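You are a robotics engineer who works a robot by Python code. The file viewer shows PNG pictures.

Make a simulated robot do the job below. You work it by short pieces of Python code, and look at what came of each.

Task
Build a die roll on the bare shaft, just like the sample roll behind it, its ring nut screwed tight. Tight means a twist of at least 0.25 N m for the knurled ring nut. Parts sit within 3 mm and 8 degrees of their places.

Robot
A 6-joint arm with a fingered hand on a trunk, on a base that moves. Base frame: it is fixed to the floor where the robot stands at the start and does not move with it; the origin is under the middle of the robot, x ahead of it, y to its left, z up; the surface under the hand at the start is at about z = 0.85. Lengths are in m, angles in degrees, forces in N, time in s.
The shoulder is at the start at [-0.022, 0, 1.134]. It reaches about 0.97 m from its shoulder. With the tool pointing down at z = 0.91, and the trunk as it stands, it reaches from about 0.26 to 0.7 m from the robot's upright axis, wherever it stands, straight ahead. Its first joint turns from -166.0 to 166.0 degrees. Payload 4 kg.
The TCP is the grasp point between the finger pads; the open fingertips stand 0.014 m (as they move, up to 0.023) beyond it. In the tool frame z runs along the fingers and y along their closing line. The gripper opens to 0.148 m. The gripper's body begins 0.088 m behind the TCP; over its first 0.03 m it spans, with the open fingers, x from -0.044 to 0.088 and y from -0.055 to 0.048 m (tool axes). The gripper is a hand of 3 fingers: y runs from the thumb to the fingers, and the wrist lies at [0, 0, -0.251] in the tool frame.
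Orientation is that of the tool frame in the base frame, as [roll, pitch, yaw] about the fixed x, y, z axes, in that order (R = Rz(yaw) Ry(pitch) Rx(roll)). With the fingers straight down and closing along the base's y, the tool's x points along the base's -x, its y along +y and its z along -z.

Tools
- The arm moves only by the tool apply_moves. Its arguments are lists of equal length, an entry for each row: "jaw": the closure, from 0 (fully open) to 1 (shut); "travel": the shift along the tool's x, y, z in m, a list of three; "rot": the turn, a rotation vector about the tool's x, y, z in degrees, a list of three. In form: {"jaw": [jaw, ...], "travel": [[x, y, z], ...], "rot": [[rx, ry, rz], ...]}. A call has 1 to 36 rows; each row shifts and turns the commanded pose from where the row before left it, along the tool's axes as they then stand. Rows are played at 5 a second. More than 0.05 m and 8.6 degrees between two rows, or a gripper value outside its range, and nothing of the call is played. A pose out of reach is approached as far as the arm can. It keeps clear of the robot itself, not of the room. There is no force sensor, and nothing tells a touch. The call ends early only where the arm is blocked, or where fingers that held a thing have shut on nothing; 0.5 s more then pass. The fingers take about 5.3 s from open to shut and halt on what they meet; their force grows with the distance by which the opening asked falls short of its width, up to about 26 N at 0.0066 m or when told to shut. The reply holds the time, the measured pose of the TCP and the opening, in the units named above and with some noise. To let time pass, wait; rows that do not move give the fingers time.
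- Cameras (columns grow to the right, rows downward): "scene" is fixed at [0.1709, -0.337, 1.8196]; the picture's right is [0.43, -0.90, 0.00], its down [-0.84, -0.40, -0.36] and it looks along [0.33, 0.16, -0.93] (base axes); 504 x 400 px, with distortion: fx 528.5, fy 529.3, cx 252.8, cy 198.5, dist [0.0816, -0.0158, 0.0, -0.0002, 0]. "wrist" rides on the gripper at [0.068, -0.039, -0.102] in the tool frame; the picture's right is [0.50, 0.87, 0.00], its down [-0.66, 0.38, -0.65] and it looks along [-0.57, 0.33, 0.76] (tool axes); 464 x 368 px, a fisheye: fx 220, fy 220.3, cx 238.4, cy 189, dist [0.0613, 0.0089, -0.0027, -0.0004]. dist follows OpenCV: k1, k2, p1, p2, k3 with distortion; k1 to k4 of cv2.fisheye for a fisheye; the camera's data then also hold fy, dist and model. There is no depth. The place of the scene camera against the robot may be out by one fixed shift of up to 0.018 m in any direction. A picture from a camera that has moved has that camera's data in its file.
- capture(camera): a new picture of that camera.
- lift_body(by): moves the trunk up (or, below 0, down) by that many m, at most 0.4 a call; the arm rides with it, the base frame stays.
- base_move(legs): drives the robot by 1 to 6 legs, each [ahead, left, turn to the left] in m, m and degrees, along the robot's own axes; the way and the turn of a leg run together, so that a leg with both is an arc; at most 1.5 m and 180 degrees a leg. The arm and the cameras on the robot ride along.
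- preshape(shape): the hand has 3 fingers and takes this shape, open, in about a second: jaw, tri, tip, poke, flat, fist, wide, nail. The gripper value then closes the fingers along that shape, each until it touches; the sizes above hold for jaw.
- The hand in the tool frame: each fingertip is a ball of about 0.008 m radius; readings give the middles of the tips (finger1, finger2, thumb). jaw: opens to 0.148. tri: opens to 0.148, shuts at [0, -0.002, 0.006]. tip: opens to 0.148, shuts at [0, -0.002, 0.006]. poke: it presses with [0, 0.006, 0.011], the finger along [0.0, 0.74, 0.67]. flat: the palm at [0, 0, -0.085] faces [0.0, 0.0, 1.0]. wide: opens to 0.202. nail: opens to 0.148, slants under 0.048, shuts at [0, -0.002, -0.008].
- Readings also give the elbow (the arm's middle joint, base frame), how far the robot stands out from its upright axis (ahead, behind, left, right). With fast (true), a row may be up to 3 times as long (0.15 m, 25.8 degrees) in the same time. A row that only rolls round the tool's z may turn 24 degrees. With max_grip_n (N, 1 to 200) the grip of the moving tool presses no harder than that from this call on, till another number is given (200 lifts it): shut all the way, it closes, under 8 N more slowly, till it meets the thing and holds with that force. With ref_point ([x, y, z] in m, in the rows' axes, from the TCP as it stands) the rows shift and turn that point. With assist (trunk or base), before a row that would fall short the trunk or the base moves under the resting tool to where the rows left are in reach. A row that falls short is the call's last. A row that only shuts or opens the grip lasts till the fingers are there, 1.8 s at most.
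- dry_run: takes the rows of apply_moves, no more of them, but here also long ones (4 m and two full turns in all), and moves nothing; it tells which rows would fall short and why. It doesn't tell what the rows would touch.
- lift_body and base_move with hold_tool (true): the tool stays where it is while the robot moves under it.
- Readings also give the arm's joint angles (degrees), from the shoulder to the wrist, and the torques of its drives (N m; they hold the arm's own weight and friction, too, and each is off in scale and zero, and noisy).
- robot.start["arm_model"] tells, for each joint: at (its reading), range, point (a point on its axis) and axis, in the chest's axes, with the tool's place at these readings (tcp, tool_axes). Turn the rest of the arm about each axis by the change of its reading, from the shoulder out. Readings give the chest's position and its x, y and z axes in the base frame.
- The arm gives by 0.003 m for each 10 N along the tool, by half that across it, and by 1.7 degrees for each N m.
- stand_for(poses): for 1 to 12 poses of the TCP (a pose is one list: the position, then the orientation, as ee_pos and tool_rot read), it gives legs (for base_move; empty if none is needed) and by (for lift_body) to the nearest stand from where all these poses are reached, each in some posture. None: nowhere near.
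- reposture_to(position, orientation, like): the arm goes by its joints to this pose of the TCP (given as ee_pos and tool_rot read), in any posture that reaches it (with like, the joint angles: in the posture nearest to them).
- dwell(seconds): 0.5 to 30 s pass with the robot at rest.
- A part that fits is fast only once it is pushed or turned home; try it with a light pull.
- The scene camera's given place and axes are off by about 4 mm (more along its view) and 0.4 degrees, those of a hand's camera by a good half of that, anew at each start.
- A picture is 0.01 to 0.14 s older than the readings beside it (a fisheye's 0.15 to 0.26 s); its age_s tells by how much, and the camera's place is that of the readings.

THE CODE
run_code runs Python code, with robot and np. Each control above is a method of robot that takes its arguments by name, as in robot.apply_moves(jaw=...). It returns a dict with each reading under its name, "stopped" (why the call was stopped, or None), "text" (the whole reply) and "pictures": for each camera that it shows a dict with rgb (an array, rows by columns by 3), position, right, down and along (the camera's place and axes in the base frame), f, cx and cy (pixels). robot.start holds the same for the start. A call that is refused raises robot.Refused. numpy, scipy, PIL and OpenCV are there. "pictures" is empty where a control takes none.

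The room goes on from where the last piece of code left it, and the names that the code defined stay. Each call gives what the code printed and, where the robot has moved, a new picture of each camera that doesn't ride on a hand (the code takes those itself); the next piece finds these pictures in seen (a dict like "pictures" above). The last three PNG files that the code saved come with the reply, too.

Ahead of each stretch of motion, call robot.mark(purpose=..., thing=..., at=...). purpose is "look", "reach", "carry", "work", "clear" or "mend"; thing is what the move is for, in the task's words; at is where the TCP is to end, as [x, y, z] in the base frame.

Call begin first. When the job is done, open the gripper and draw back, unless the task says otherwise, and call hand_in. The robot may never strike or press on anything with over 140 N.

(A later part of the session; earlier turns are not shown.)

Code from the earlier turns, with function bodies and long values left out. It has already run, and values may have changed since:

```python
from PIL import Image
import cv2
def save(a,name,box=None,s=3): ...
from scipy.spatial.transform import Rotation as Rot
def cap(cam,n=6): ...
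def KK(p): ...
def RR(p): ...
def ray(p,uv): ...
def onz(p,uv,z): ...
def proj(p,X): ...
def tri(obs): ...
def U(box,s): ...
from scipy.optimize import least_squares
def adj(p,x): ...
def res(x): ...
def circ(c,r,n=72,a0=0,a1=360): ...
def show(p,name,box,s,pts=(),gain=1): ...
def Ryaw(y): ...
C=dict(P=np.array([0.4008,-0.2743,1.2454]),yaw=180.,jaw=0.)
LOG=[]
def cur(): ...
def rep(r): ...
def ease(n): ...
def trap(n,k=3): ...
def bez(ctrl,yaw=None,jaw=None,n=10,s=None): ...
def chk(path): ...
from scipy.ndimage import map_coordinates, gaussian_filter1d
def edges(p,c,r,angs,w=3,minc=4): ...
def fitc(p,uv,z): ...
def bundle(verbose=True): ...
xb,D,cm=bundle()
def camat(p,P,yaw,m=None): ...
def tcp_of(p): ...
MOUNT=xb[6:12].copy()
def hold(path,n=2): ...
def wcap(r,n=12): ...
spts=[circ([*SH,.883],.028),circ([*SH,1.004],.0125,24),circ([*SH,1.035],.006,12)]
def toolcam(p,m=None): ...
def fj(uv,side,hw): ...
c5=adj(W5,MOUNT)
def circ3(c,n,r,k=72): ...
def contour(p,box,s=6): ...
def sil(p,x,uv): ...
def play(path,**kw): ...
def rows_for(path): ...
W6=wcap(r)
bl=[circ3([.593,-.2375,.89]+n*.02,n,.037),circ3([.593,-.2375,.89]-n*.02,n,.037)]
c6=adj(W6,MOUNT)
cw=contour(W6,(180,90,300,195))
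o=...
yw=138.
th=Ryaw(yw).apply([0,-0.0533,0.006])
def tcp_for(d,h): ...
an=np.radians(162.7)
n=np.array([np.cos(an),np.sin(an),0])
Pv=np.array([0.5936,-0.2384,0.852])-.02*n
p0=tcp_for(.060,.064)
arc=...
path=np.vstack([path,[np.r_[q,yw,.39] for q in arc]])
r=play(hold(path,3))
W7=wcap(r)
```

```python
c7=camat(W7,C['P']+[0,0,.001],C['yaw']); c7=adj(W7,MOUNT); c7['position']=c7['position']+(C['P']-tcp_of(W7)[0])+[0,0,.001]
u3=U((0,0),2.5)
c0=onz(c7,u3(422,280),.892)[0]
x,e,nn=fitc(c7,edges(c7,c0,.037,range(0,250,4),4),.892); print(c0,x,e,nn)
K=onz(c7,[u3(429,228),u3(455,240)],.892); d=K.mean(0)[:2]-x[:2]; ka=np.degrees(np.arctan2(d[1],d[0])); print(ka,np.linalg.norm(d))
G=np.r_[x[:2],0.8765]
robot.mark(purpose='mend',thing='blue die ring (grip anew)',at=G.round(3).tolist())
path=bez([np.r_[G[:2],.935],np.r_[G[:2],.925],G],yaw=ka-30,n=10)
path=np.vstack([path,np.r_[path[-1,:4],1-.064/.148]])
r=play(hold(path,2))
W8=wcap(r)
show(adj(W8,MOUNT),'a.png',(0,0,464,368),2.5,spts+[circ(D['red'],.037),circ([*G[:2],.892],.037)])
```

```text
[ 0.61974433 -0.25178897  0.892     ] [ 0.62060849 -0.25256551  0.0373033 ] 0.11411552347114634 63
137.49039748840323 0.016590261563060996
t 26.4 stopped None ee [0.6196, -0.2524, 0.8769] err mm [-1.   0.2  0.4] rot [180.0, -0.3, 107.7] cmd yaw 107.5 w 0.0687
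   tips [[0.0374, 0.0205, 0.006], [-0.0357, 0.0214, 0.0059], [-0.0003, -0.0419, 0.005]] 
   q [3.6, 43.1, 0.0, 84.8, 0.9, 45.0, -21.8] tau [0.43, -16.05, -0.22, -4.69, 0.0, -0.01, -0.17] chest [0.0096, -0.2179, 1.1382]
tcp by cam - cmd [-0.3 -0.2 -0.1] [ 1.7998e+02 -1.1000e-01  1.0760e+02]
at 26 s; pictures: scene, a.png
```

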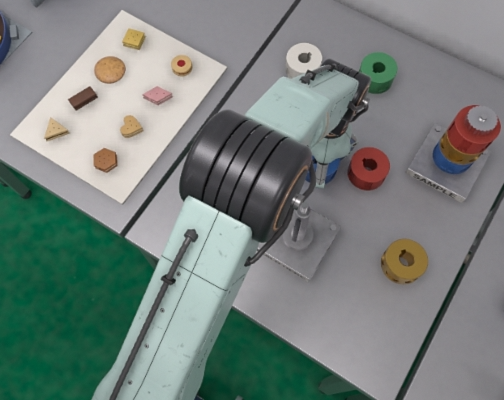

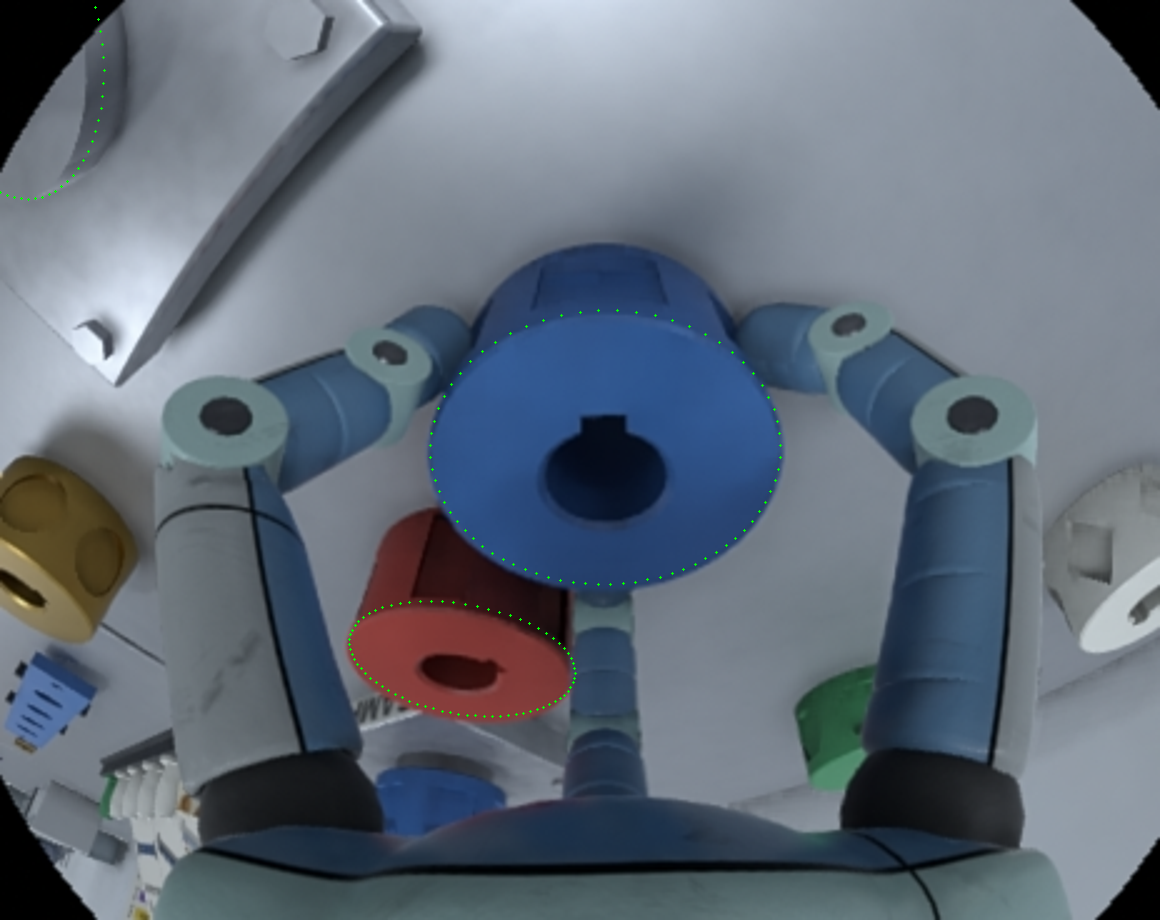

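```python
def edges3(p,Xf,angs,w=3,minc=3):
    t=np.radians(np.array(angs,float)); u=proj(p,Xf(t)); tg=proj(p,Xf(t+.01))-u
    n=np.c_[tg[:,1],-tg[:,0]]; n/=np.linalg.norm(n,axis=1,keepdims=True)
    s=np.arange(-w,w+.01,.1); im=p['rgb'].astype(float)
    Q=u[:,None,:]+s[None,:,None]*n[:,None,:]
    val=np.stack([map_coordinates(im[...,k],[Q[...,1],Q[...,0]],order=3) for k in range(3)],-1)
    g=np.linalg.norm(gaussian_filter1d(val,4,axis=1,order=1),axis=2)*10
    j=g.argmax(1); i=np.arange(len(u)); ok=(j>3)&(j<len(s)-4)&(g[i,j]>minc)
    return t[ok],Q[i,j][ok],n[ok]
def ringpts(x,r,dz,t):
    R=Rot.from_rotvec([x[3],x[4],0]); return x[:3]+R.apply(np.c_[r*np.cos(t),r*np.sin(t),dz+0*t])
def inhand(W,z0=.015,name=None,R0=.0372,H=.040):
    q=camat(W,[0,0,0],-30); x=np.array([0,0,z0,0,0.])
    cs=[(R0,0,range(0,360,4)),(R0,-H,range(-44,45,3)),(.0128,0,list(range(28,70,4))+list(range(292,334,4)))]
    for w in(7,4,2.5):
        E=[(r_,dz,*edges3(q,lambda t:ringpts(x,r_,dz,t),an,w)) for r_,dz,an in cs]
        o=least_squares(lambda x:np.concatenate([((proj(q,ringpts(x,r_,dz,t))-uv)*n).sum(1) for r_,dz,t,uv,n in E if len(t)]),x,loss='soft_l1',f_scale=.3,x_scale=[.001]*3+[.02]*2); x=o.x
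    print('in hand (x toward camera) top centre mm',(x[:3]*1e3).round(2),'tilt',np.degrees(x[3:]).round(2),'bottom',(ringpts(x,0,-H,np.zeros(1))[0]*1e3).round(2),'res',np.median(abs(o.fun)).round(2))
    if name: show(q,name,(120,70,370,250),4.8,[ringpts(x,r_,dz,np.radians(list(an))) for r_,dz,an in cs])
    return x
inhand(W8)
robot.mark(purpose='mend',thing='blue die ring (try the grip)',at=(G+[0,0,.008]).round(3).tolist())
r=play(hold(bez([G+[0,0,.008]],n=3),2))
W9=wcap(r); inhand(W9,name='a.png')
r=robot.dwell(seconds=1.5); rep(r)
W10=wcap(r); inhand(W10,name='b.png')
```

```text
in hand (x toward camera) top centre mm [-0.02 -0.31 17.31] tilt [0.27 0.25] bottom [ -0.19  -0.12 -22.69] res 0.2
t 27.5 stopped None ee [0.6202, -0.2525, 0.8857] err mm [-0.4  0.1  1.2] rot [180.0, -0.3, 107.7] cmd yaw 107.5 w 0.0687
   tips [[0.0374, 0.0205, 0.006], [-0.0357, 0.0214, 0.0059], [-0.0003, -0.0419, 0.005]] 
   q [3.6, 42.2, 0.0, 84.8, 0.8, 45.9, -21.7] tau [0.37, -15.73, -0.1, -5.04, -0.01, 0.12, -0.15] chest [0.0096, -0.2179, 1.1382]
tcp by cam - cmd [0.5 0.6 1.7] [ 1.7993e+02 -1.1000e-01  1.0757e+02]
in hand (x toward camera) top centre mm [ 1.000e-02 -3.200e-01  1.729e+01] tilt [0.32 0.25] bottom [ -0.16  -0.1  -22.71] res 0.2
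t 29.0 stopped None ee [0.6202, -0.2525, 0.8854] err mm [-0.4  0.1  0.9] rot [180.0, -0.3, 107.7] cmd yaw 107.5 w 0.0687
   tips [[0.0374, 0.0205, 0.006], [-0.0357, 0.0214, 0.0059], [-0.0003, -0.0419, 0.005]] 
   q [3.6, 42.3, 0.0, 84.8, 0.8, 45.9, -21.7] tau [0.28, -16.05, -0.3, -4.9, 0.01, 0.09, -0.14] chest [0.0097, -0.2179, 1.1382]
tcp by cam - cmd [0.5 0.6 1.5] [ 1.7995e+02 -1.2000e-01  1.0757e+02]
in hand (x toward camera) top centre mm [ 0.02 -0.3  17.3 ] tilt [0.32 0.25] bottom [ -0.16  -0.08 -22.7 ] res 0.18
at 29 s; pictures: scene, a.png, b.png
```

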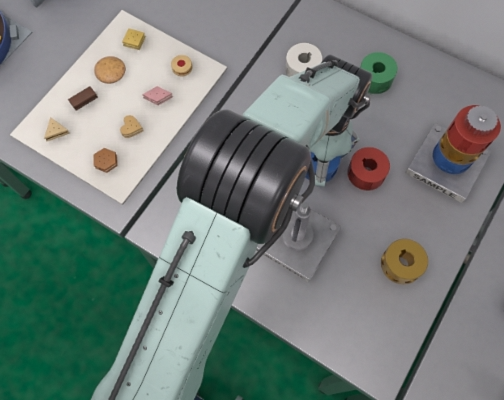

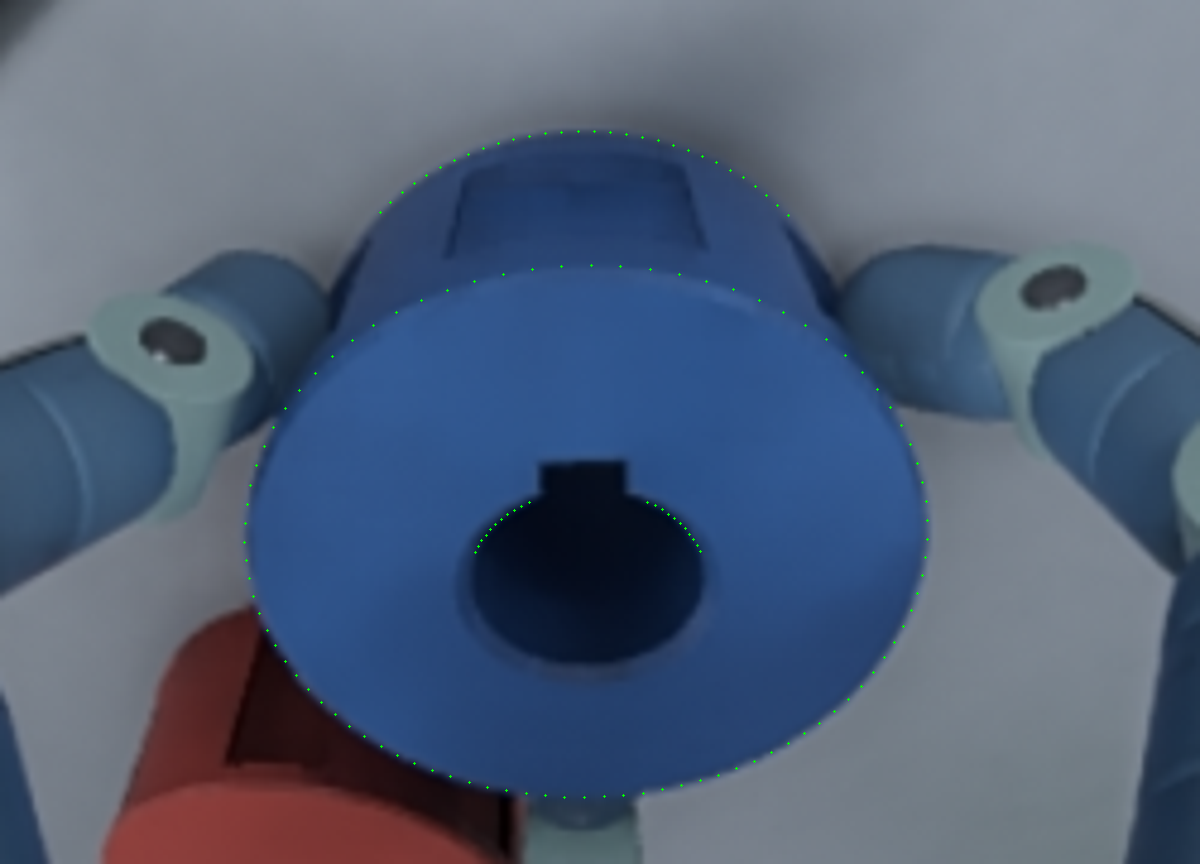

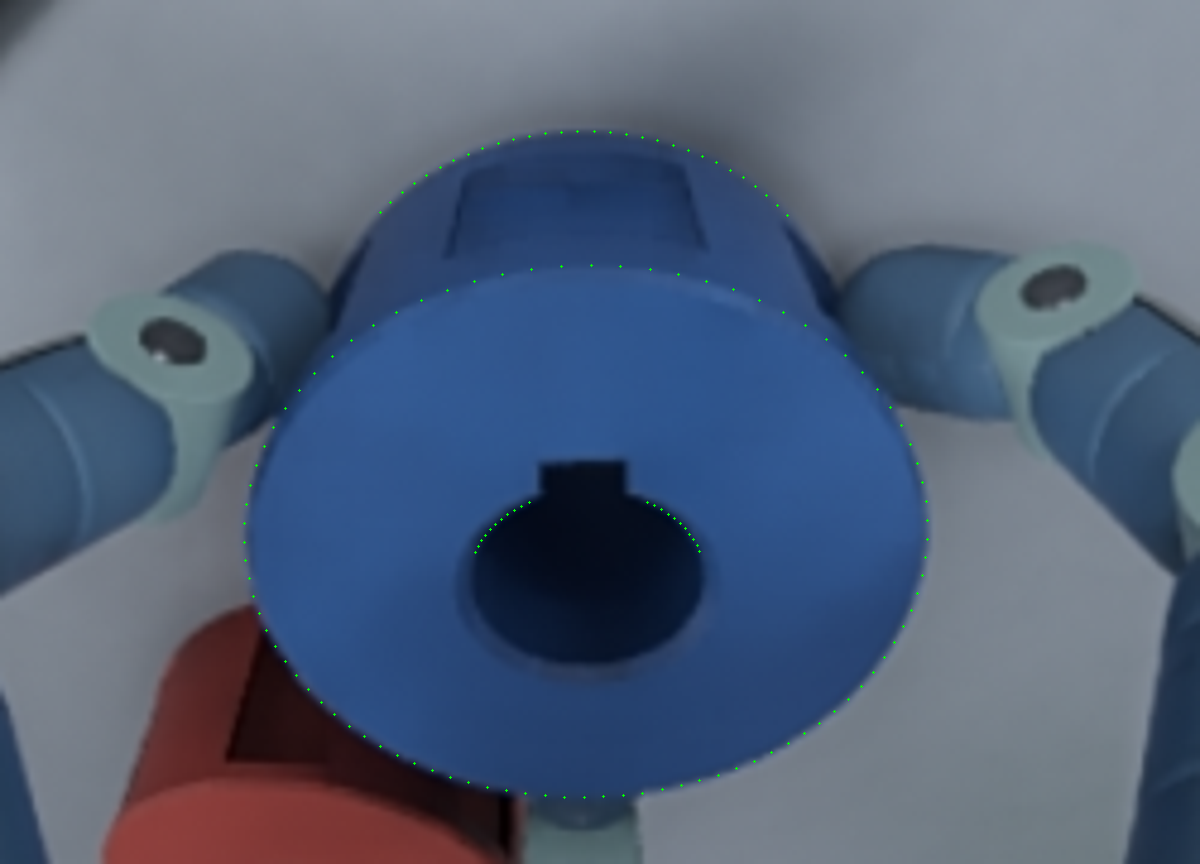

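```python
def keyang(W,x):
    q=camat(W,[0,0,0],-30); R=Rot.from_rotvec([x[3],x[4],0]); out=[]
    for rr in(.0148,.0155):
        s=np.arange(-.009,.009,.00005); uv=proj(q,x[:3]+R.apply(np.c_[rr+0*s,s,0*s]))
        v=map_coordinates(W['rgb'].astype(float).sum(2),[uv[:,1],uv[:,0]],order=3); g=abs(gaussian_filter1d(v,4,order=1)); h=len(s)//2
        a_,b_=s[g[:h].argmax()],s[h+g[h:].argmax()]; out.append((np.degrees((a_+b_)/2/rr).round(1),((b_-a_)*1e3).round(1)))
    return out
xh=inhand(W10); print(keyang(W10,xh)); ko=np.mean([k[0] for k in keyang(W10,xh)])
robot.mark(purpose='carry',thing='blue die ring',at=[0.4675,-0.2738,0.957])
path=hold(bez([[0.62,-0.2526,1.01],[0.60,-0.258,1.075],[0.511,-0.275,1.075]],yaw=173.2-30-ko,n=15))
r=play(path)
W11=wcap(r); xh=inhand(W11); print(keyang(W11,xh))
show(adj(W11,MOUNT),'a.png',(0,0,464,368),2.5,spts)
show(W11,'b.png',(180,0,300,120),9)
```

```text
in hand (x toward camera) top centre mm [ 0.02 -0.3  17.3 ] tilt [0.32 0.25] bottom [ -0.16  -0.08 -22.7 ] res 0.18
[(np.float64(2.3), np.float64(8.6)), (np.float64(2.4), np.float64(8.6))]
t 32.5 stopped None ee [0.5111, -0.2746, 1.077] err mm [0.1 0.4 2. ] rot [-179.9, -0.1, 141.1] cmd yaw 140.8 w 0.0687
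   tips [[0.0373, 0.0196, 0.0048], [-0.0357, 0.0214, 0.0059], [-0.0003, -0.0419, 0.005]] 
   q [7.3, 12.6, 0.0, 101.7, 0.9, 58.9, -58.8] tau [0.06, -10.89, -0.16, -5.73, -0.17, 0.19, -0.12] chest [0.0097, -0.2179, 1.1382]
tcp by cam - cmd [-0.5 -0.3  0.3] [-1.7987e+02 -6.0000e-02  1.4111e+02]
in hand (x toward camera) top centre mm [ 0.15 -0.22 17.06] tilt [0.   0.31] bottom [ -0.07  -0.22 -22.93] res 0.12
[(np.float64(2.2), np.float64(8.5)), (np.float64(1.9), np.float64(5.4))]
at 33 s; pictures: scene, a.png, b.png
```

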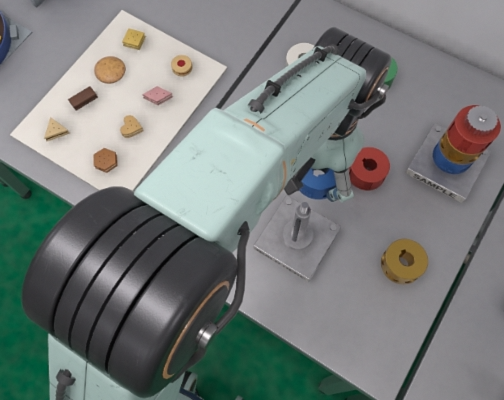

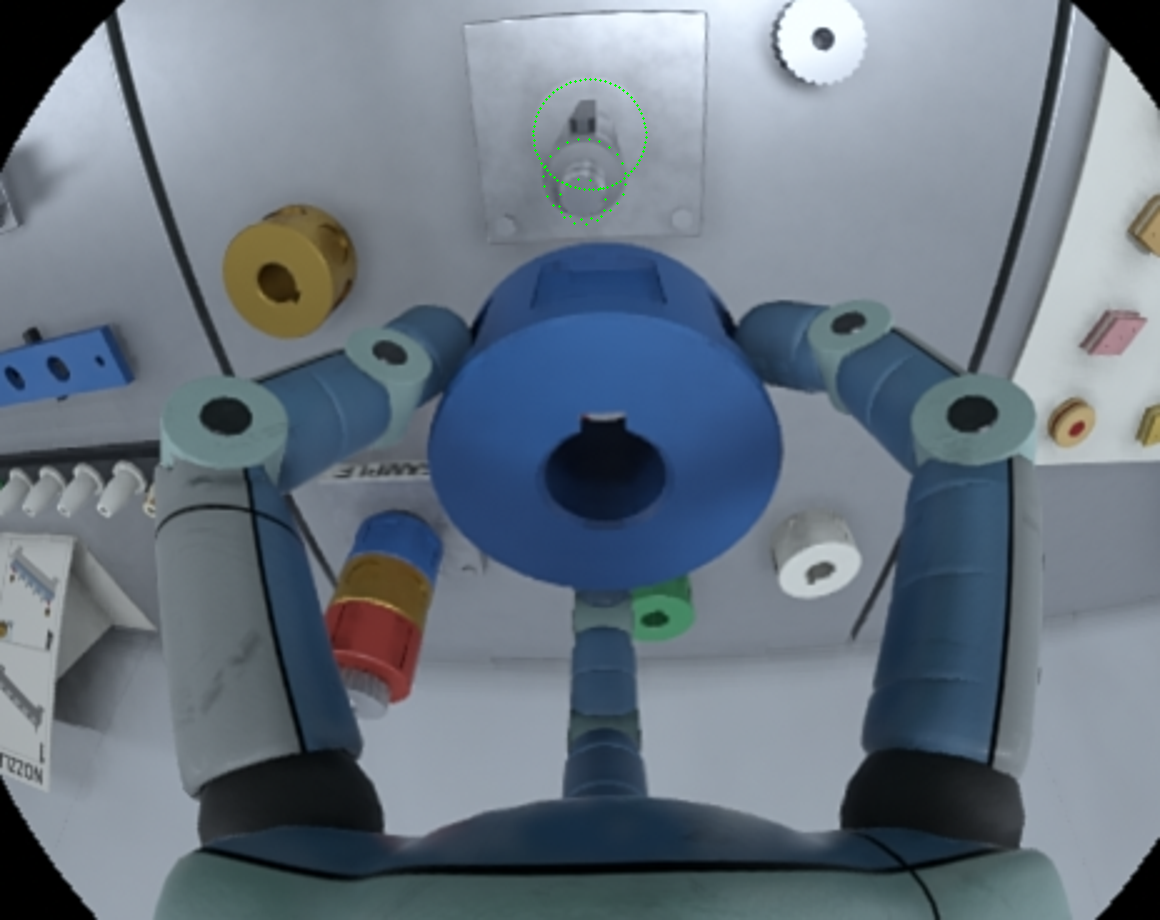

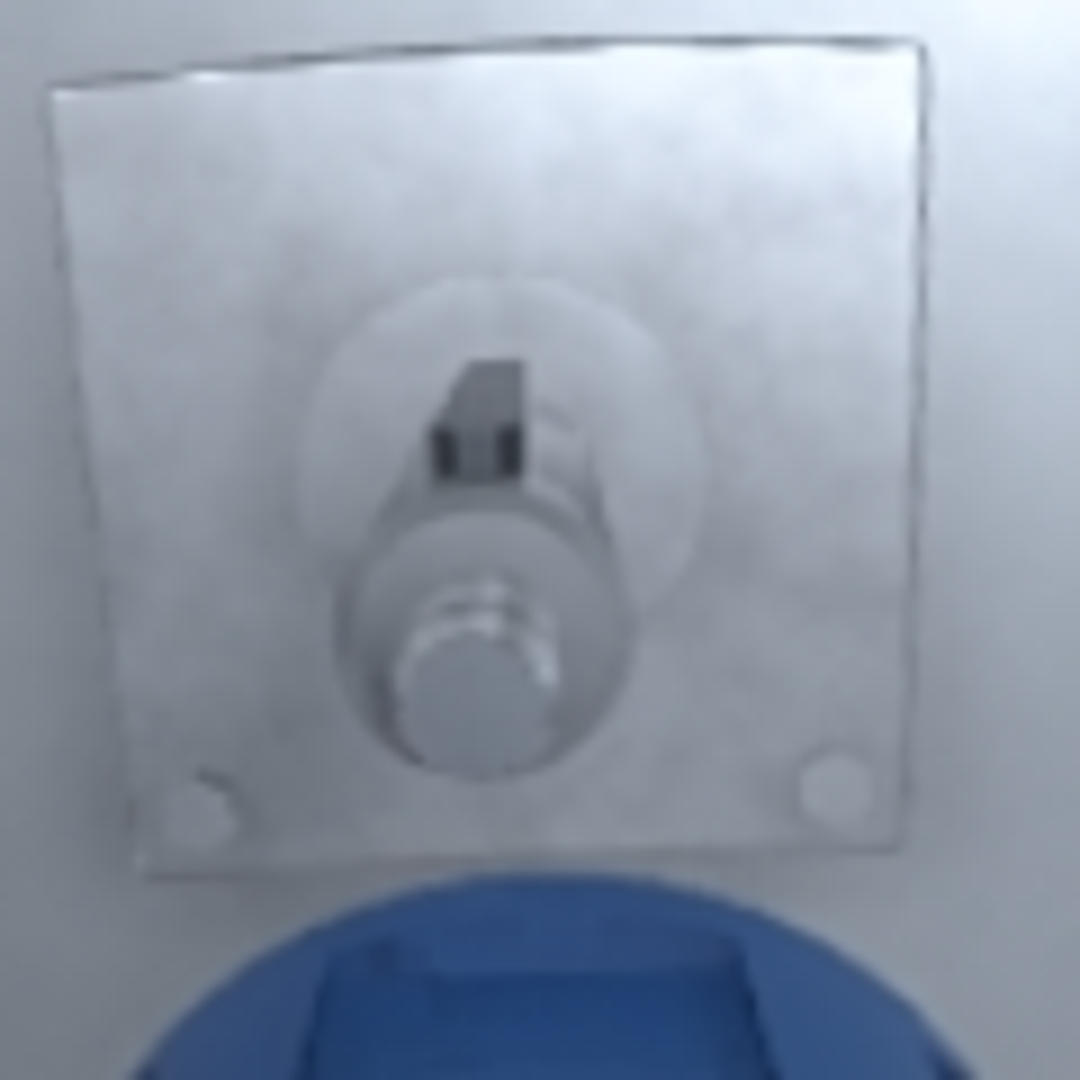

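```python
def relcam(W,dz=.001):
    c=adj(W,MOUNT); c['position']=c['position']+(W['cmd'][:3]-tcp_of(W)[0])+[0,0,dz]; return c
c11=relcam(W11); u9=U((180,0),9)
print('tip',onz(c11,u9(477,703),1.035))
print('shoulder',fitc(c11,[u9(334,628),u9(637,628),u9(484,480),u9(385,745),u9(590,738),u9(480,777)],1.004))
print('shoulder auto',fitc(c11,edges(c11,[.467,-.2738,1.004],.0125,list(range(70,130,4))+list(range(230,300,4))+list(range(30,70,4))+list(range(300,330,4)),2,1),1.004))
print('face',fitc(c11,edges(c11,[.467,-.2738,1.006],.0105,range(100,250,4),2,1),1.006))
print('collar',fitc(c11,edges(c11,[.467,-.2738,.885],.028,range(50,280,4),2,1),.885))
Pc=onz(c11,[u9(48,88),u9(925,40),u9(905,850),u9(135,878)],.873); print(Pc,Pc.mean(0))
for i,j in[(0,3),(1,2),(1,0),(2,3)]: d=Pc[i]-Pc[j]; print(np.degrees(np.arctan2(d[1],d[0])).round(2),np.linalg.norm(d))
K=onz(c11,[u9(429,427),u9(524,424)],.996); print(K,np.linalg.norm(K[0]-K[1]),K.mean(0))
K=onz(c11,[u9(468,360),u9(524,358)],.885); print(K,np.linalg.norm(K[0]-K[1]),K.mean(0))
print(tri([(c11,u9(477,703)),(c5,U((50,10),8)(98,513)),(cm['W2'],U((40,280),12)(228,668))]))
print(tri([(c11,u9(484,632)),(c5,U((50,10),8)(288,428))]))
```

```text
tip [[ 0.46629607 -0.27323858  1.035     ]]
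shoulder (array([ 0.46681245, -0.27341308,  0.01285806]), np.float64(0.07645950192000042), 6)
shoulder auto (array([ 0.46683874, -0.27360077,  0.01285963]), np.float64(0.09411558910684542), 51)
face (array([ 0.46712822, -0.27371237,  0.01091049]), np.float64(0.06747728527878305), 38)
collar (array([ 0.46648989, -0.27363394,  0.02805364]), np.float64(0.20326020191149818), 58)
[[ 0.40063682 -0.32538876  0.873     ]
 [ 0.41343603 -0.2075368   0.873     ]
 [ 0.53211431 -0.22079328  0.873     ]
 [ 0.51788611 -0.34027063  0.873     ]] [ 0.46601832 -0.27349737  0.873     ]
172.77 0.11818995074793937
173.63 0.11941635937493243
83.8 0.11854495382739859
83.21 0.12032155883798863
[[ 0.44956776 -0.27550815  0.996     ]
 [ 0.45062731 -0.2675351   0.996     ]] 0.008043146012843819 [ 0.45009754 -0.27152163  0.996     ]
[[ 0.44949369 -0.2753054   0.885     ]
 [ 0.45043206 -0.2678358   0.885     ]] 0.007528314542212556 [ 0.44996287 -0.2715706   0.885     ]
(array([ 0.46651013, -0.27396854,  1.03542999]), [array([-1.1,  0.6]), array([ 0.4, -0.2]), array([-0.9, -0.2])])
(array([ 0.46608676, -0.27337209,  1.00852681]), [array([-0.2,  0.2]), array([-0. , -0.2])])
at 33 s; pictures: none, as the robot has not moved
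```

```python
SH=np.array([0.4667,-0.2735]); T=np.array([0.4666,-0.2737])
spts=[circ([*SH,.885],.028),circ([*SH,1.004],.0125,24),circ([*SH,1.035],.006,12)]
path=bez([[*T,1.075],[*T,1.075],[*T,1.07],[*T,1.040]],s=np.array([.04,.12,.23,.37,.53,.68,.81,.92,1.]))
path=np.vstack([path,[np.r_[T,z,C['yaw'],C['jaw']] for z in(1.034,1.030,1.027,1.024,1.021,1.018,1.015,1.012)]])
print(path[:,:3].round(4))
r=play(hold(path,1))
W12=wcap(r); xh=inhand(W12); print(keyang(W12,xh))
show(adj(W12,MOUNT),'a.png',(0,0,464,368),2.5,spts)
```

```text
[[ 0.5043 -0.2748  1.075 ]
 [ 0.4932 -0.2745  1.075 ]
 [ 0.4822 -0.2742  1.0747]
 [ 0.4736 -0.2739  1.0737]
 [ 0.4688 -0.2738  1.0708]
 [ 0.4671 -0.2737  1.0655]
 [ 0.4667 -0.2737  1.0579]
 [ 0.4666 -0.2737  1.0487]
 [ 0.4666 -0.2737  1.04  ]
 [ 0.4666 -0.2737  1.034 ]
 [ 0.4666 -0.2737  1.03  ]
 [ 0.4666 -0.2737  1.027 ]
 [ 0.4666 -0.2737  1.024 ]
 [ 0.4666 -0.2737  1.021 ]
 [ 0.4666 -0.2737  1.018 ]
 [ 0.4666 -0.2737  1.015 ]
 [ 0.4666 -0.2737  1.012 ]]
t 36.3 stopped None ee [0.466, -0.2726, 1.0139] err mm [-0.6  1.1  1.9] rot [-179.9, -0.1, 141.1] cmd yaw 140.8 w 0.0687
   tips [[0.0373, 0.0196, 0.0048], [-0.0359, 0.02, 0.0044], [-0.0003, -0.0419, 0.005]] 
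   q [7.8, 11.9, 0.0, 115.0, 1.2, 46.4, -59.6] tau [0.09, -10.01, -0.19, -5.06, -0.24, 0.19, -0.11] chest [0.0097, -0.2178, 1.1382]
tcp by cam - cmd [-0.7  0.4  0.9] [-1.7984e+02 -1.3000e-01  1.4104e+02]
in hand (x toward camera) top centre mm [ 0.09  0.04 16.96] tilt [-0.1   0.37] bottom [ -0.16  -0.03 -23.04] res 0.1
[(np.float64(2.4), np.float64(8.4)), (np.float64(2.6), np.float64(8.4))]
at 36 s; pictures: scene, a.png
```

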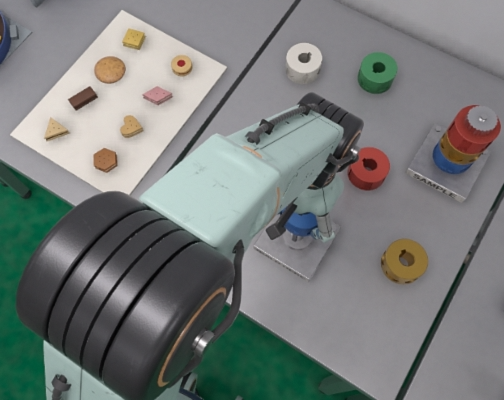

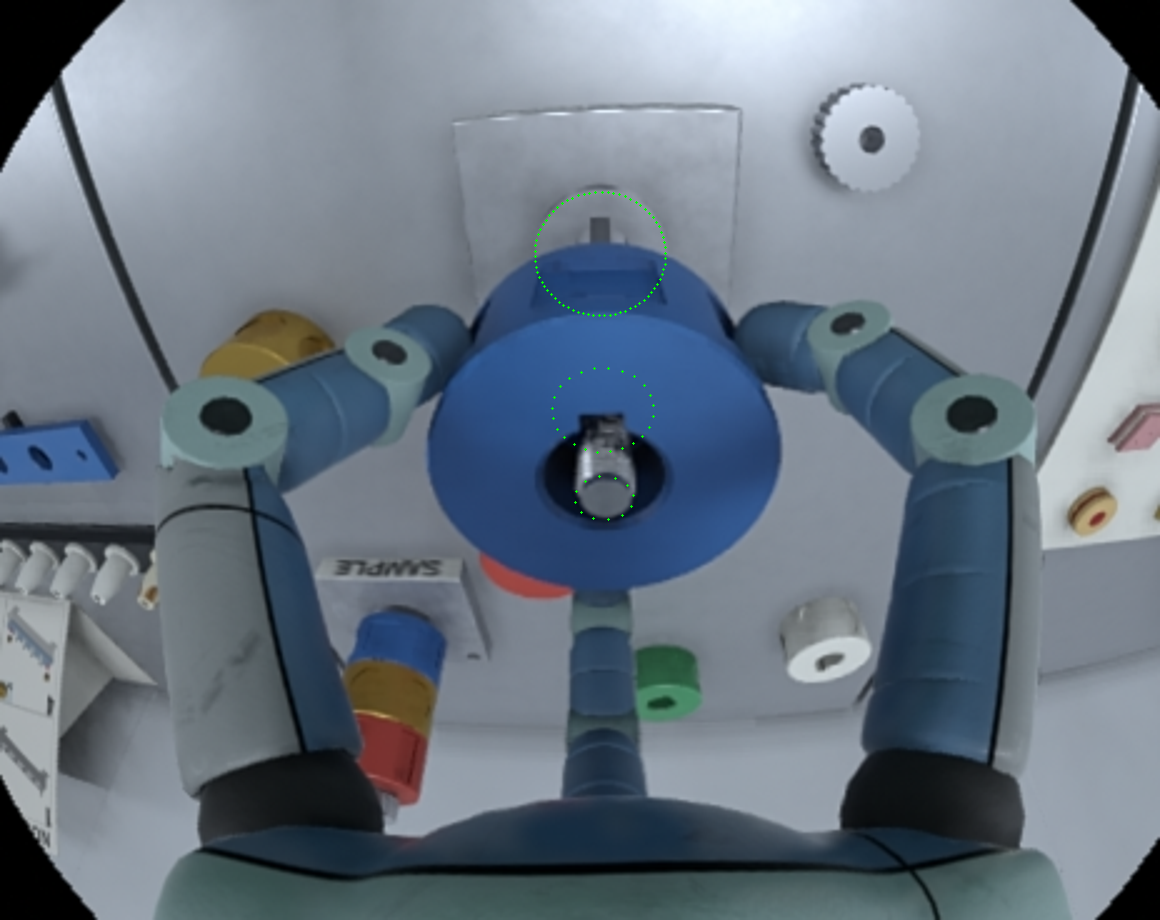

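```python
r=play(bez([[*T,0.958]],n=7))
robot.mark(purpose='clear',thing='blue die ring',at=[*T,0.958])
r=play(np.array([np.r_[C['P'],C['yaw'],0.37]]))
W13=wcap(r,4); W13=wcap(r)
show(adj(W13,MOUNT),'a.png',(0,0,464,368),2.5,spts+[circ([*SH,.925],.037)])
```

```text
t 38.0 stopped None ee [0.4674, -0.2734, 0.961] err mm [0.8 0.3 3. ] rot [-179.9, -0.2, 141.1] cmd yaw 140.8 w 0.0687
   tips [[0.0373, 0.0196, 0.0048], [-0.0359, 0.02, 0.0044], [-0.0003, -0.0419, 0.005]] 
   q [7.7, 17.6, 0.0, 117.5, 1.4, 38.2, -59.8] tau [1.04, -10.99, -0.06, -3.62, -0.36, 0.34, -0.13] chest [0.0099, -0.2177, 1.1382]
t 39.2 stopped None ee [0.4673, -0.2735, 0.961] err mm [0.7 0.2 3. ] rot [-179.9, -0.1, 141.1] cmd yaw 140.8 w 0.0923
   tips [[0.0469, 0.0277, 0.006], [-0.0471, 0.0265, 0.0057], [-0.0001, -0.0549, 0.005]] 
   q [7.7, 17.6, 0.0, 117.5, 1.4, 38.2, -59.7] tau [0.33, -10.31, -0.18, -3.94, -0.03, 0.07, -0.14] chest [0.0095, -0.2179, 1.1382]
tcp by cam - cmd [-0.6  0.5 -0.4] [-1.7979e+02 -6.0000e-02  1.4104e+02]
tcp by cam - cmd [-0.6  0.5 -0.4] [-1.7979e+02 -6.0000e-02  1.4104e+02]
at 39 s; pictures: scene, a.png
```

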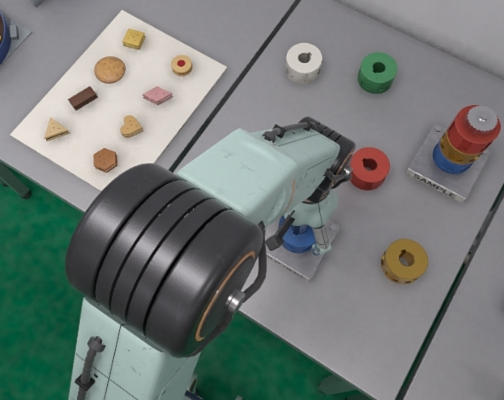

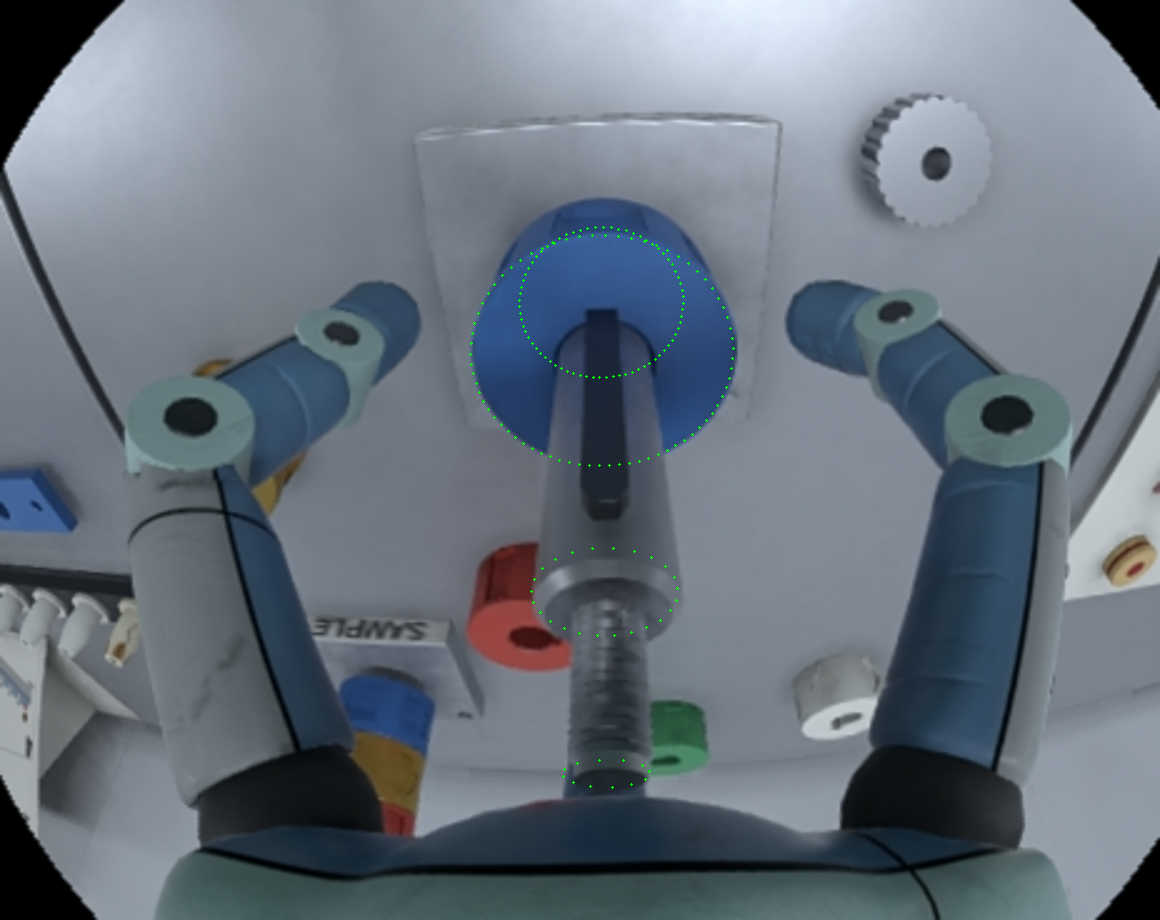

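```python
c13=relcam(W13)
for z in(.922,.925,.928): print(z,fitc(c13,edges(c13,[*SH,.925],.037,range(30,320,4),3),z))
c12=relcam(W12); c8=relcam(W8); c6=relcam(W6)
print('nut',tri([(c13,u3(936,163)),(c12,u3(871,139)),(c11,u3(823,39)),(cm['W2'],U((10,70),6)(187,259))]))
for c_ in(c13,c12,c11): print(fitc(c_,edges(c_,[.4316,-.1479,.869],.006,range(0,360,10),3),.869))
for nm,c_ in[('c11',c11),('c6',c6),('W1',cm['W1'])]:
    print(nm,'yellow',fitc(c_,edges(c_,D['yellow'],.037,range(0,360,5),2.5),.893))
print('red',fitc(c6,edges(c6,D['red'],.037,range(0,360,5),2.5),.893))
def unwrap(p,c,z0,z1,r=.037):
    A,Z=np.meshgrid(np.radians(np.arange(0,360,1/3)),np.arange(z1,z0,-.00025))
    X=np.c_[c[0]+r*np.cos(A.ravel()),c[1]+r*np.sin(A.ravel()),Z.ravel()]; uv=proj(p,X)
    vis=((p['position']-X)[:,:2]*np.c_[np.cos(A.ravel()),np.sin(A.ravel())]).sum(1)>0
    im=np.stack([map_coordinates(p['rgb'][...,k].astype(float),[uv[:,1],uv[:,0]],order=1) for k in range(3)],-1)*vis[:,None]
    return np.clip(im*1.8,0,255).reshape(*A.shape,3).astype(np.uint8)
ims=[unwrap(c_,D[k],.853,.893) for c_,k in[(cm['W3'],'yellow'),(c6,'yellow'),(cm['S0'],'yellow'),(cm['W3'],'red'),(c6,'red'),(cm['S0'],'red')]]
im=np.vstack(ims).copy()
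for a_ in range(0,360,30): cv2.putText(im,'|%d'%a_,(a_*3,12),0,.45,(255,255,255))
Image.fromarray(im).save('a.png')
def top(p,c,z,h=.025,s=.000125):
    Y,X=np.meshgrid(c[1]-np.arange(-h,h,s),c[0]-np.arange(-h,h,s)); uv=proj(p,np.c_[X.ravel(),Y.ravel(),np.full(X.size,z)])
    return np.clip(1.3*np.stack([map_coordinates(p['rgb'][...,k].astype(float),[uv[:,1],uv[:,0]],order=3) for k in range(3)],-1),0,255).reshape(*X.shape,3).astype(np.uint8)
Image.fromarray(np.vstack([np.hstack([top(c_,D['yellow'],.893) for c_ in(c11,c6,cm['S0'])]),np.hstack([top(c_,D['red'],.893) for c_ in(c6,cm['W2'],cm['S0'])])])).save('b.png')
show(W13,'c.png',(200,190,290,330),8,gain=1.5)
```

```text
0.922 (array([ 0.46948475, -0.27350303,  0.03856551]), np.float64(0.083821345996625), 73)
0.925 (array([ 0.46782162, -0.2732826 ,  0.03773972]), np.float64(0.08205043857129057), 73)
0.928 (array([ 0.4661585 , -0.27306216,  0.03691393]), np.float64(0.08028184331125565), 73)
nut (array([ 0.43014719, -0.14715189,  0.86798304]), [array([-1. , -0.2]), array([0.2, 0.2]), array([-0.1,  0.2]), array([-0.8, -0.3])])
(array([ 0.43035329, -0.14671369,  0.00616161]), np.float64(0.06811975221236807), 36)
(array([ 0.42992879, -0.14756072,  0.00609104]), np.float64(0.0706305295041067), 36)
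(array([ 0.42963553, -0.14746309,  0.00601912]), np.float64(0.10020825395273825), 36)
c11 yellow (array([ 0.50506139, -0.46585899,  0.03708232]), np.float64(0.1955470423055973), 72)
c6 yellow (array([ 0.50536242, -0.46799516,  0.03738636]), np.float64(0.23338408223890633), 63)
W1 yellow (array([ 0.50543246, -0.46578216,  0.03737619]), np.float64(0.2915931216837808), 72)
red (array([ 0.65125657, -0.34350403,  0.0371843 ]), np.float64(0.24495827146020846), 72)
at 39 s; pictures: a.png, b.png, c.png
```

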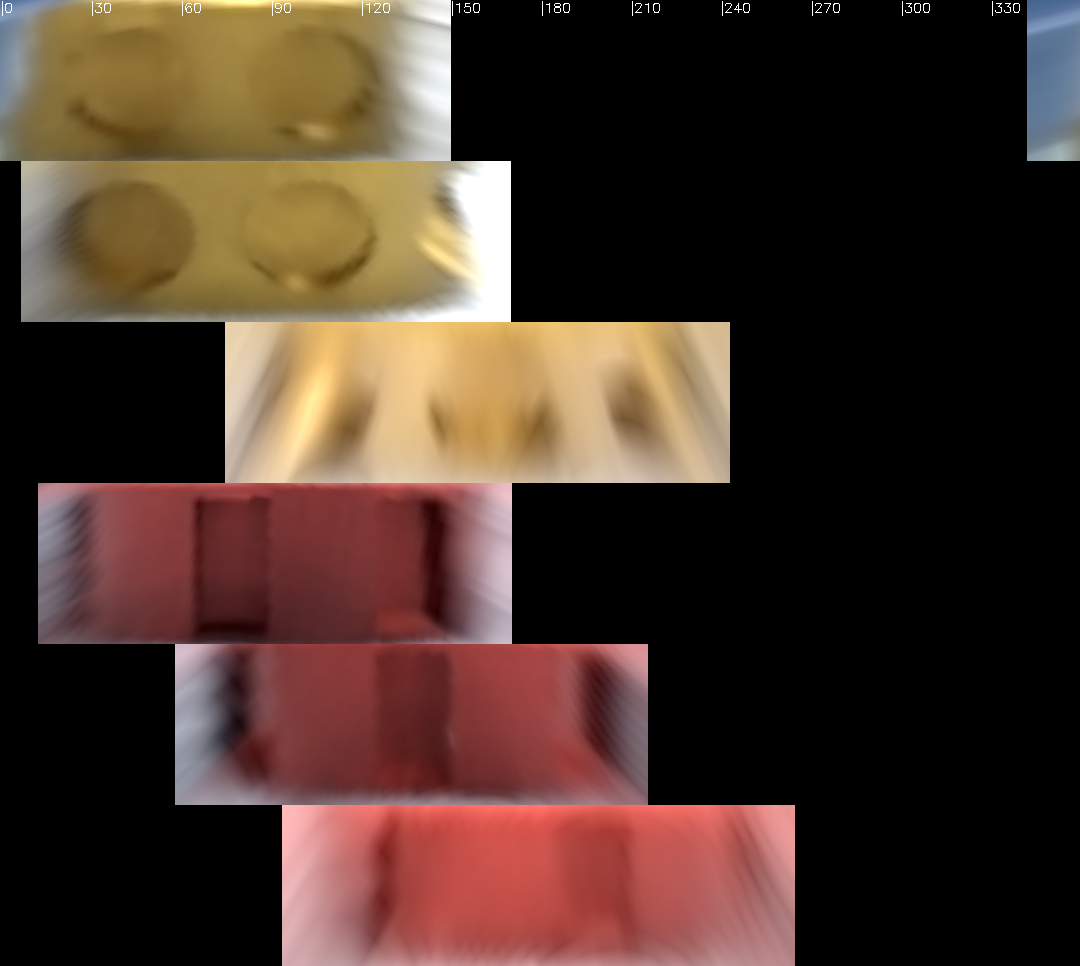

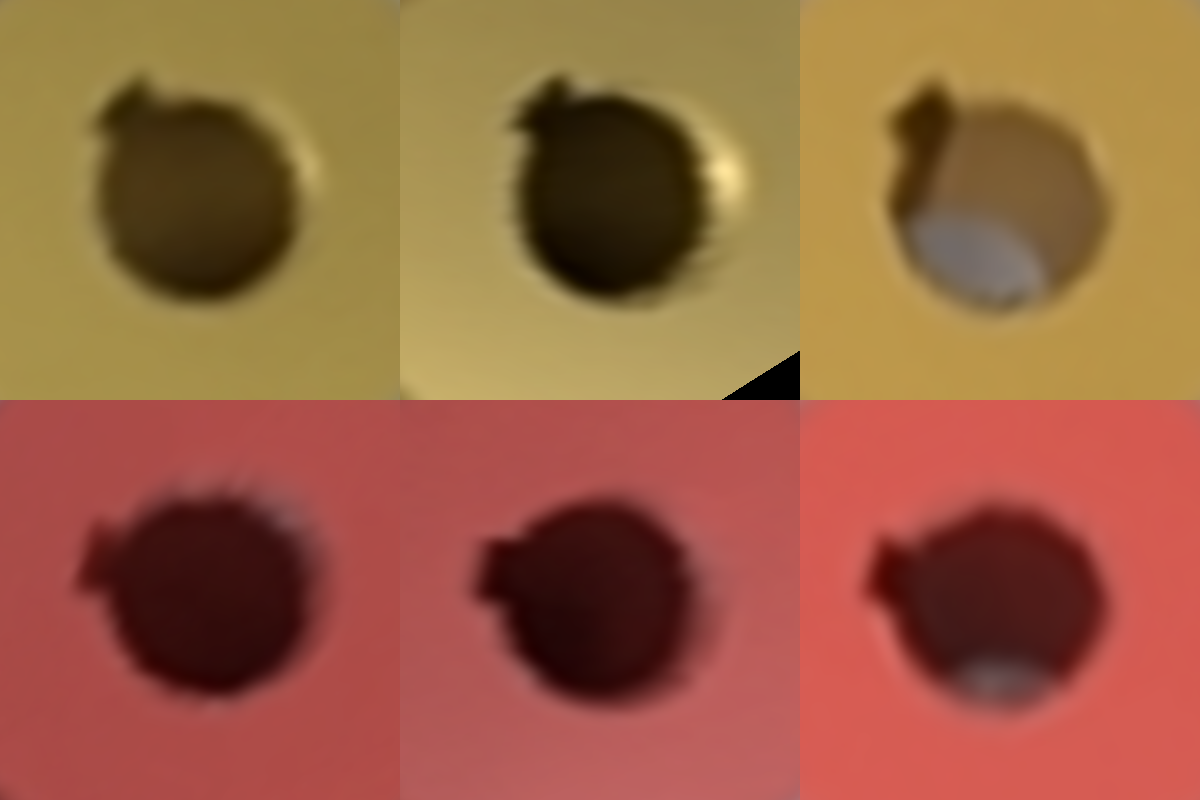

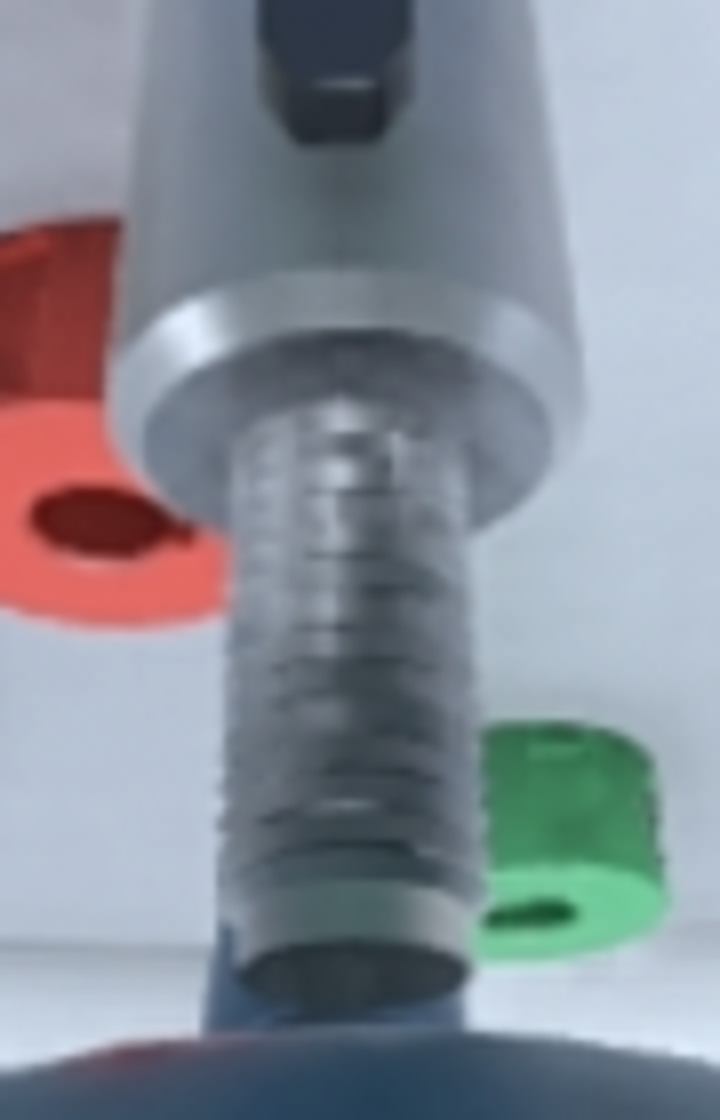

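```python
def poly(ps,rad,yaw=None,jaw=None,n=20,k=3,yspan=(0,1)):
    c0=cur(); ps=[c0[:3]]+[np.array(p,float) for p in ps]; out=[ps[0]]
    rad=[rad]*(len(ps)-2) if np.isscalar(rad) else rad
    for i in range(1,len(ps)-1):
        a_,b_,c_=ps[i-1:i+2]; ra,rb=(rad[i-1],rad[i-1]) if np.isscalar(rad[i-1]) else rad[i-1]
        p=b_+(a_-b_)/np.linalg.norm(a_-b_)*ra; q=b_+(c_-b_)/np.linalg.norm(c_-b_)*rb
        out+=[(1-u)**2*p+2*u*(1-u)*b_+u*u*q for u in np.linspace(0,1,20)]
    out=np.array(out+[ps[-1]]); L=np.r_[0,np.cumsum(np.linalg.norm(np.diff(out,axis=0),axis=1))]; s=trap(n,k)
    yaw=c0[3] if yaw is None else yaw; jaw=c0[4] if jaw is None else jaw
    sy=np.clip((s-yspan[0])/(yspan[1]-yspan[0]),0,1)
    return np.c_[np.array([np.interp(s*L[-1],L,out[:,i]) for i in range(3)]).T,c0[3]+sy*(yaw-c0[3]),c0[4]+sy*(jaw-c0[4])]
def clr(path):
    m=1
    for q in path:
        r_=.008+.074*(1-q[4])
        for az in(-30,90,210):
            t=q[:3]+[r_*np.cos(np.radians(q[3]+az)),r_*np.sin(np.radians(q[3]+az)),-.006]
            m=min(m,np.hypot(max(np.linalg.norm(t[:2]-SH)-.006,0),max(t[2]-1.036,0))-.008)
    return m
GY=np.array([0.5052,-0.4665,0.877]); JR=1-.064/.148
path=poly([[*T,1.085],[*GY[:2],1.04],GY],[(.04,.05),(.09,.11)],yaw=11.5,n=23,yspan=(.03,.91))
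print(clr(path)); chk(path)
```

```text
0.033989216229262355
rows 23 max step 0.0211 7.0
every row is in reach
fingertips at the last pose, as now bent (base frame): [[0.557, -0.483, 0.872], [0.465, -0.502, 0.872], [0.495, -0.412, 0.873]]
at 39 s; pictures: scene
```

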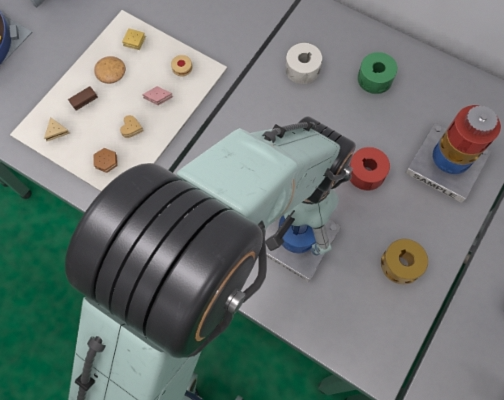

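```python
robot.mark(purpose='reach',thing='yellow die ring',at=GY.round(3).tolist())
path=np.vstack([path,np.r_[path[-1,:4],JR]])
r=play(hold(path,1))
W14=wcap(r); xh=inhand(W14,name='b.png'); print(keyang(W14,xh))
show(adj(W14,MOUNT),'a.png',(0,0,464,368),2.5,[circ([*GY[:2],.893],.037)])
```

```text
t 45.6 stopped None ee [0.505, -0.4659, 0.8783] err mm [-0.2  0.6  1.3] rot [-180.0, 0.1, 11.6] cmd yaw 11.5 w 0.0685
   tips [[0.0352, 0.0215, 0.006], [-0.0362, 0.0212, 0.0058], [0.0004, -0.0417, 0.0061]] 
   q [28.3, 37.6, 0.0, 98.2, 5.4, 38.2, 46.1] tau [1.67, -14.19, -0.25, -4.27, -0.1, -0.1, -0.19] chest [0.0096, -0.2179, 1.1382]
tcp by cam - cmd [ 0.1  0.9 -0.3] [-1.7983e+02  1.2000e-01  1.1460e+01]
in hand (x toward camera) top centre mm [-0.35  0.69 15.64] tilt [-0.34 -0.08] bottom [ -0.29   0.45 -24.36] res 0.16
[(np.float64(2.9), np.float64(8.6)), (np.float64(2.8), np.float64(8.6))]
at 46 s; pictures: scene, b.png, a.png
```

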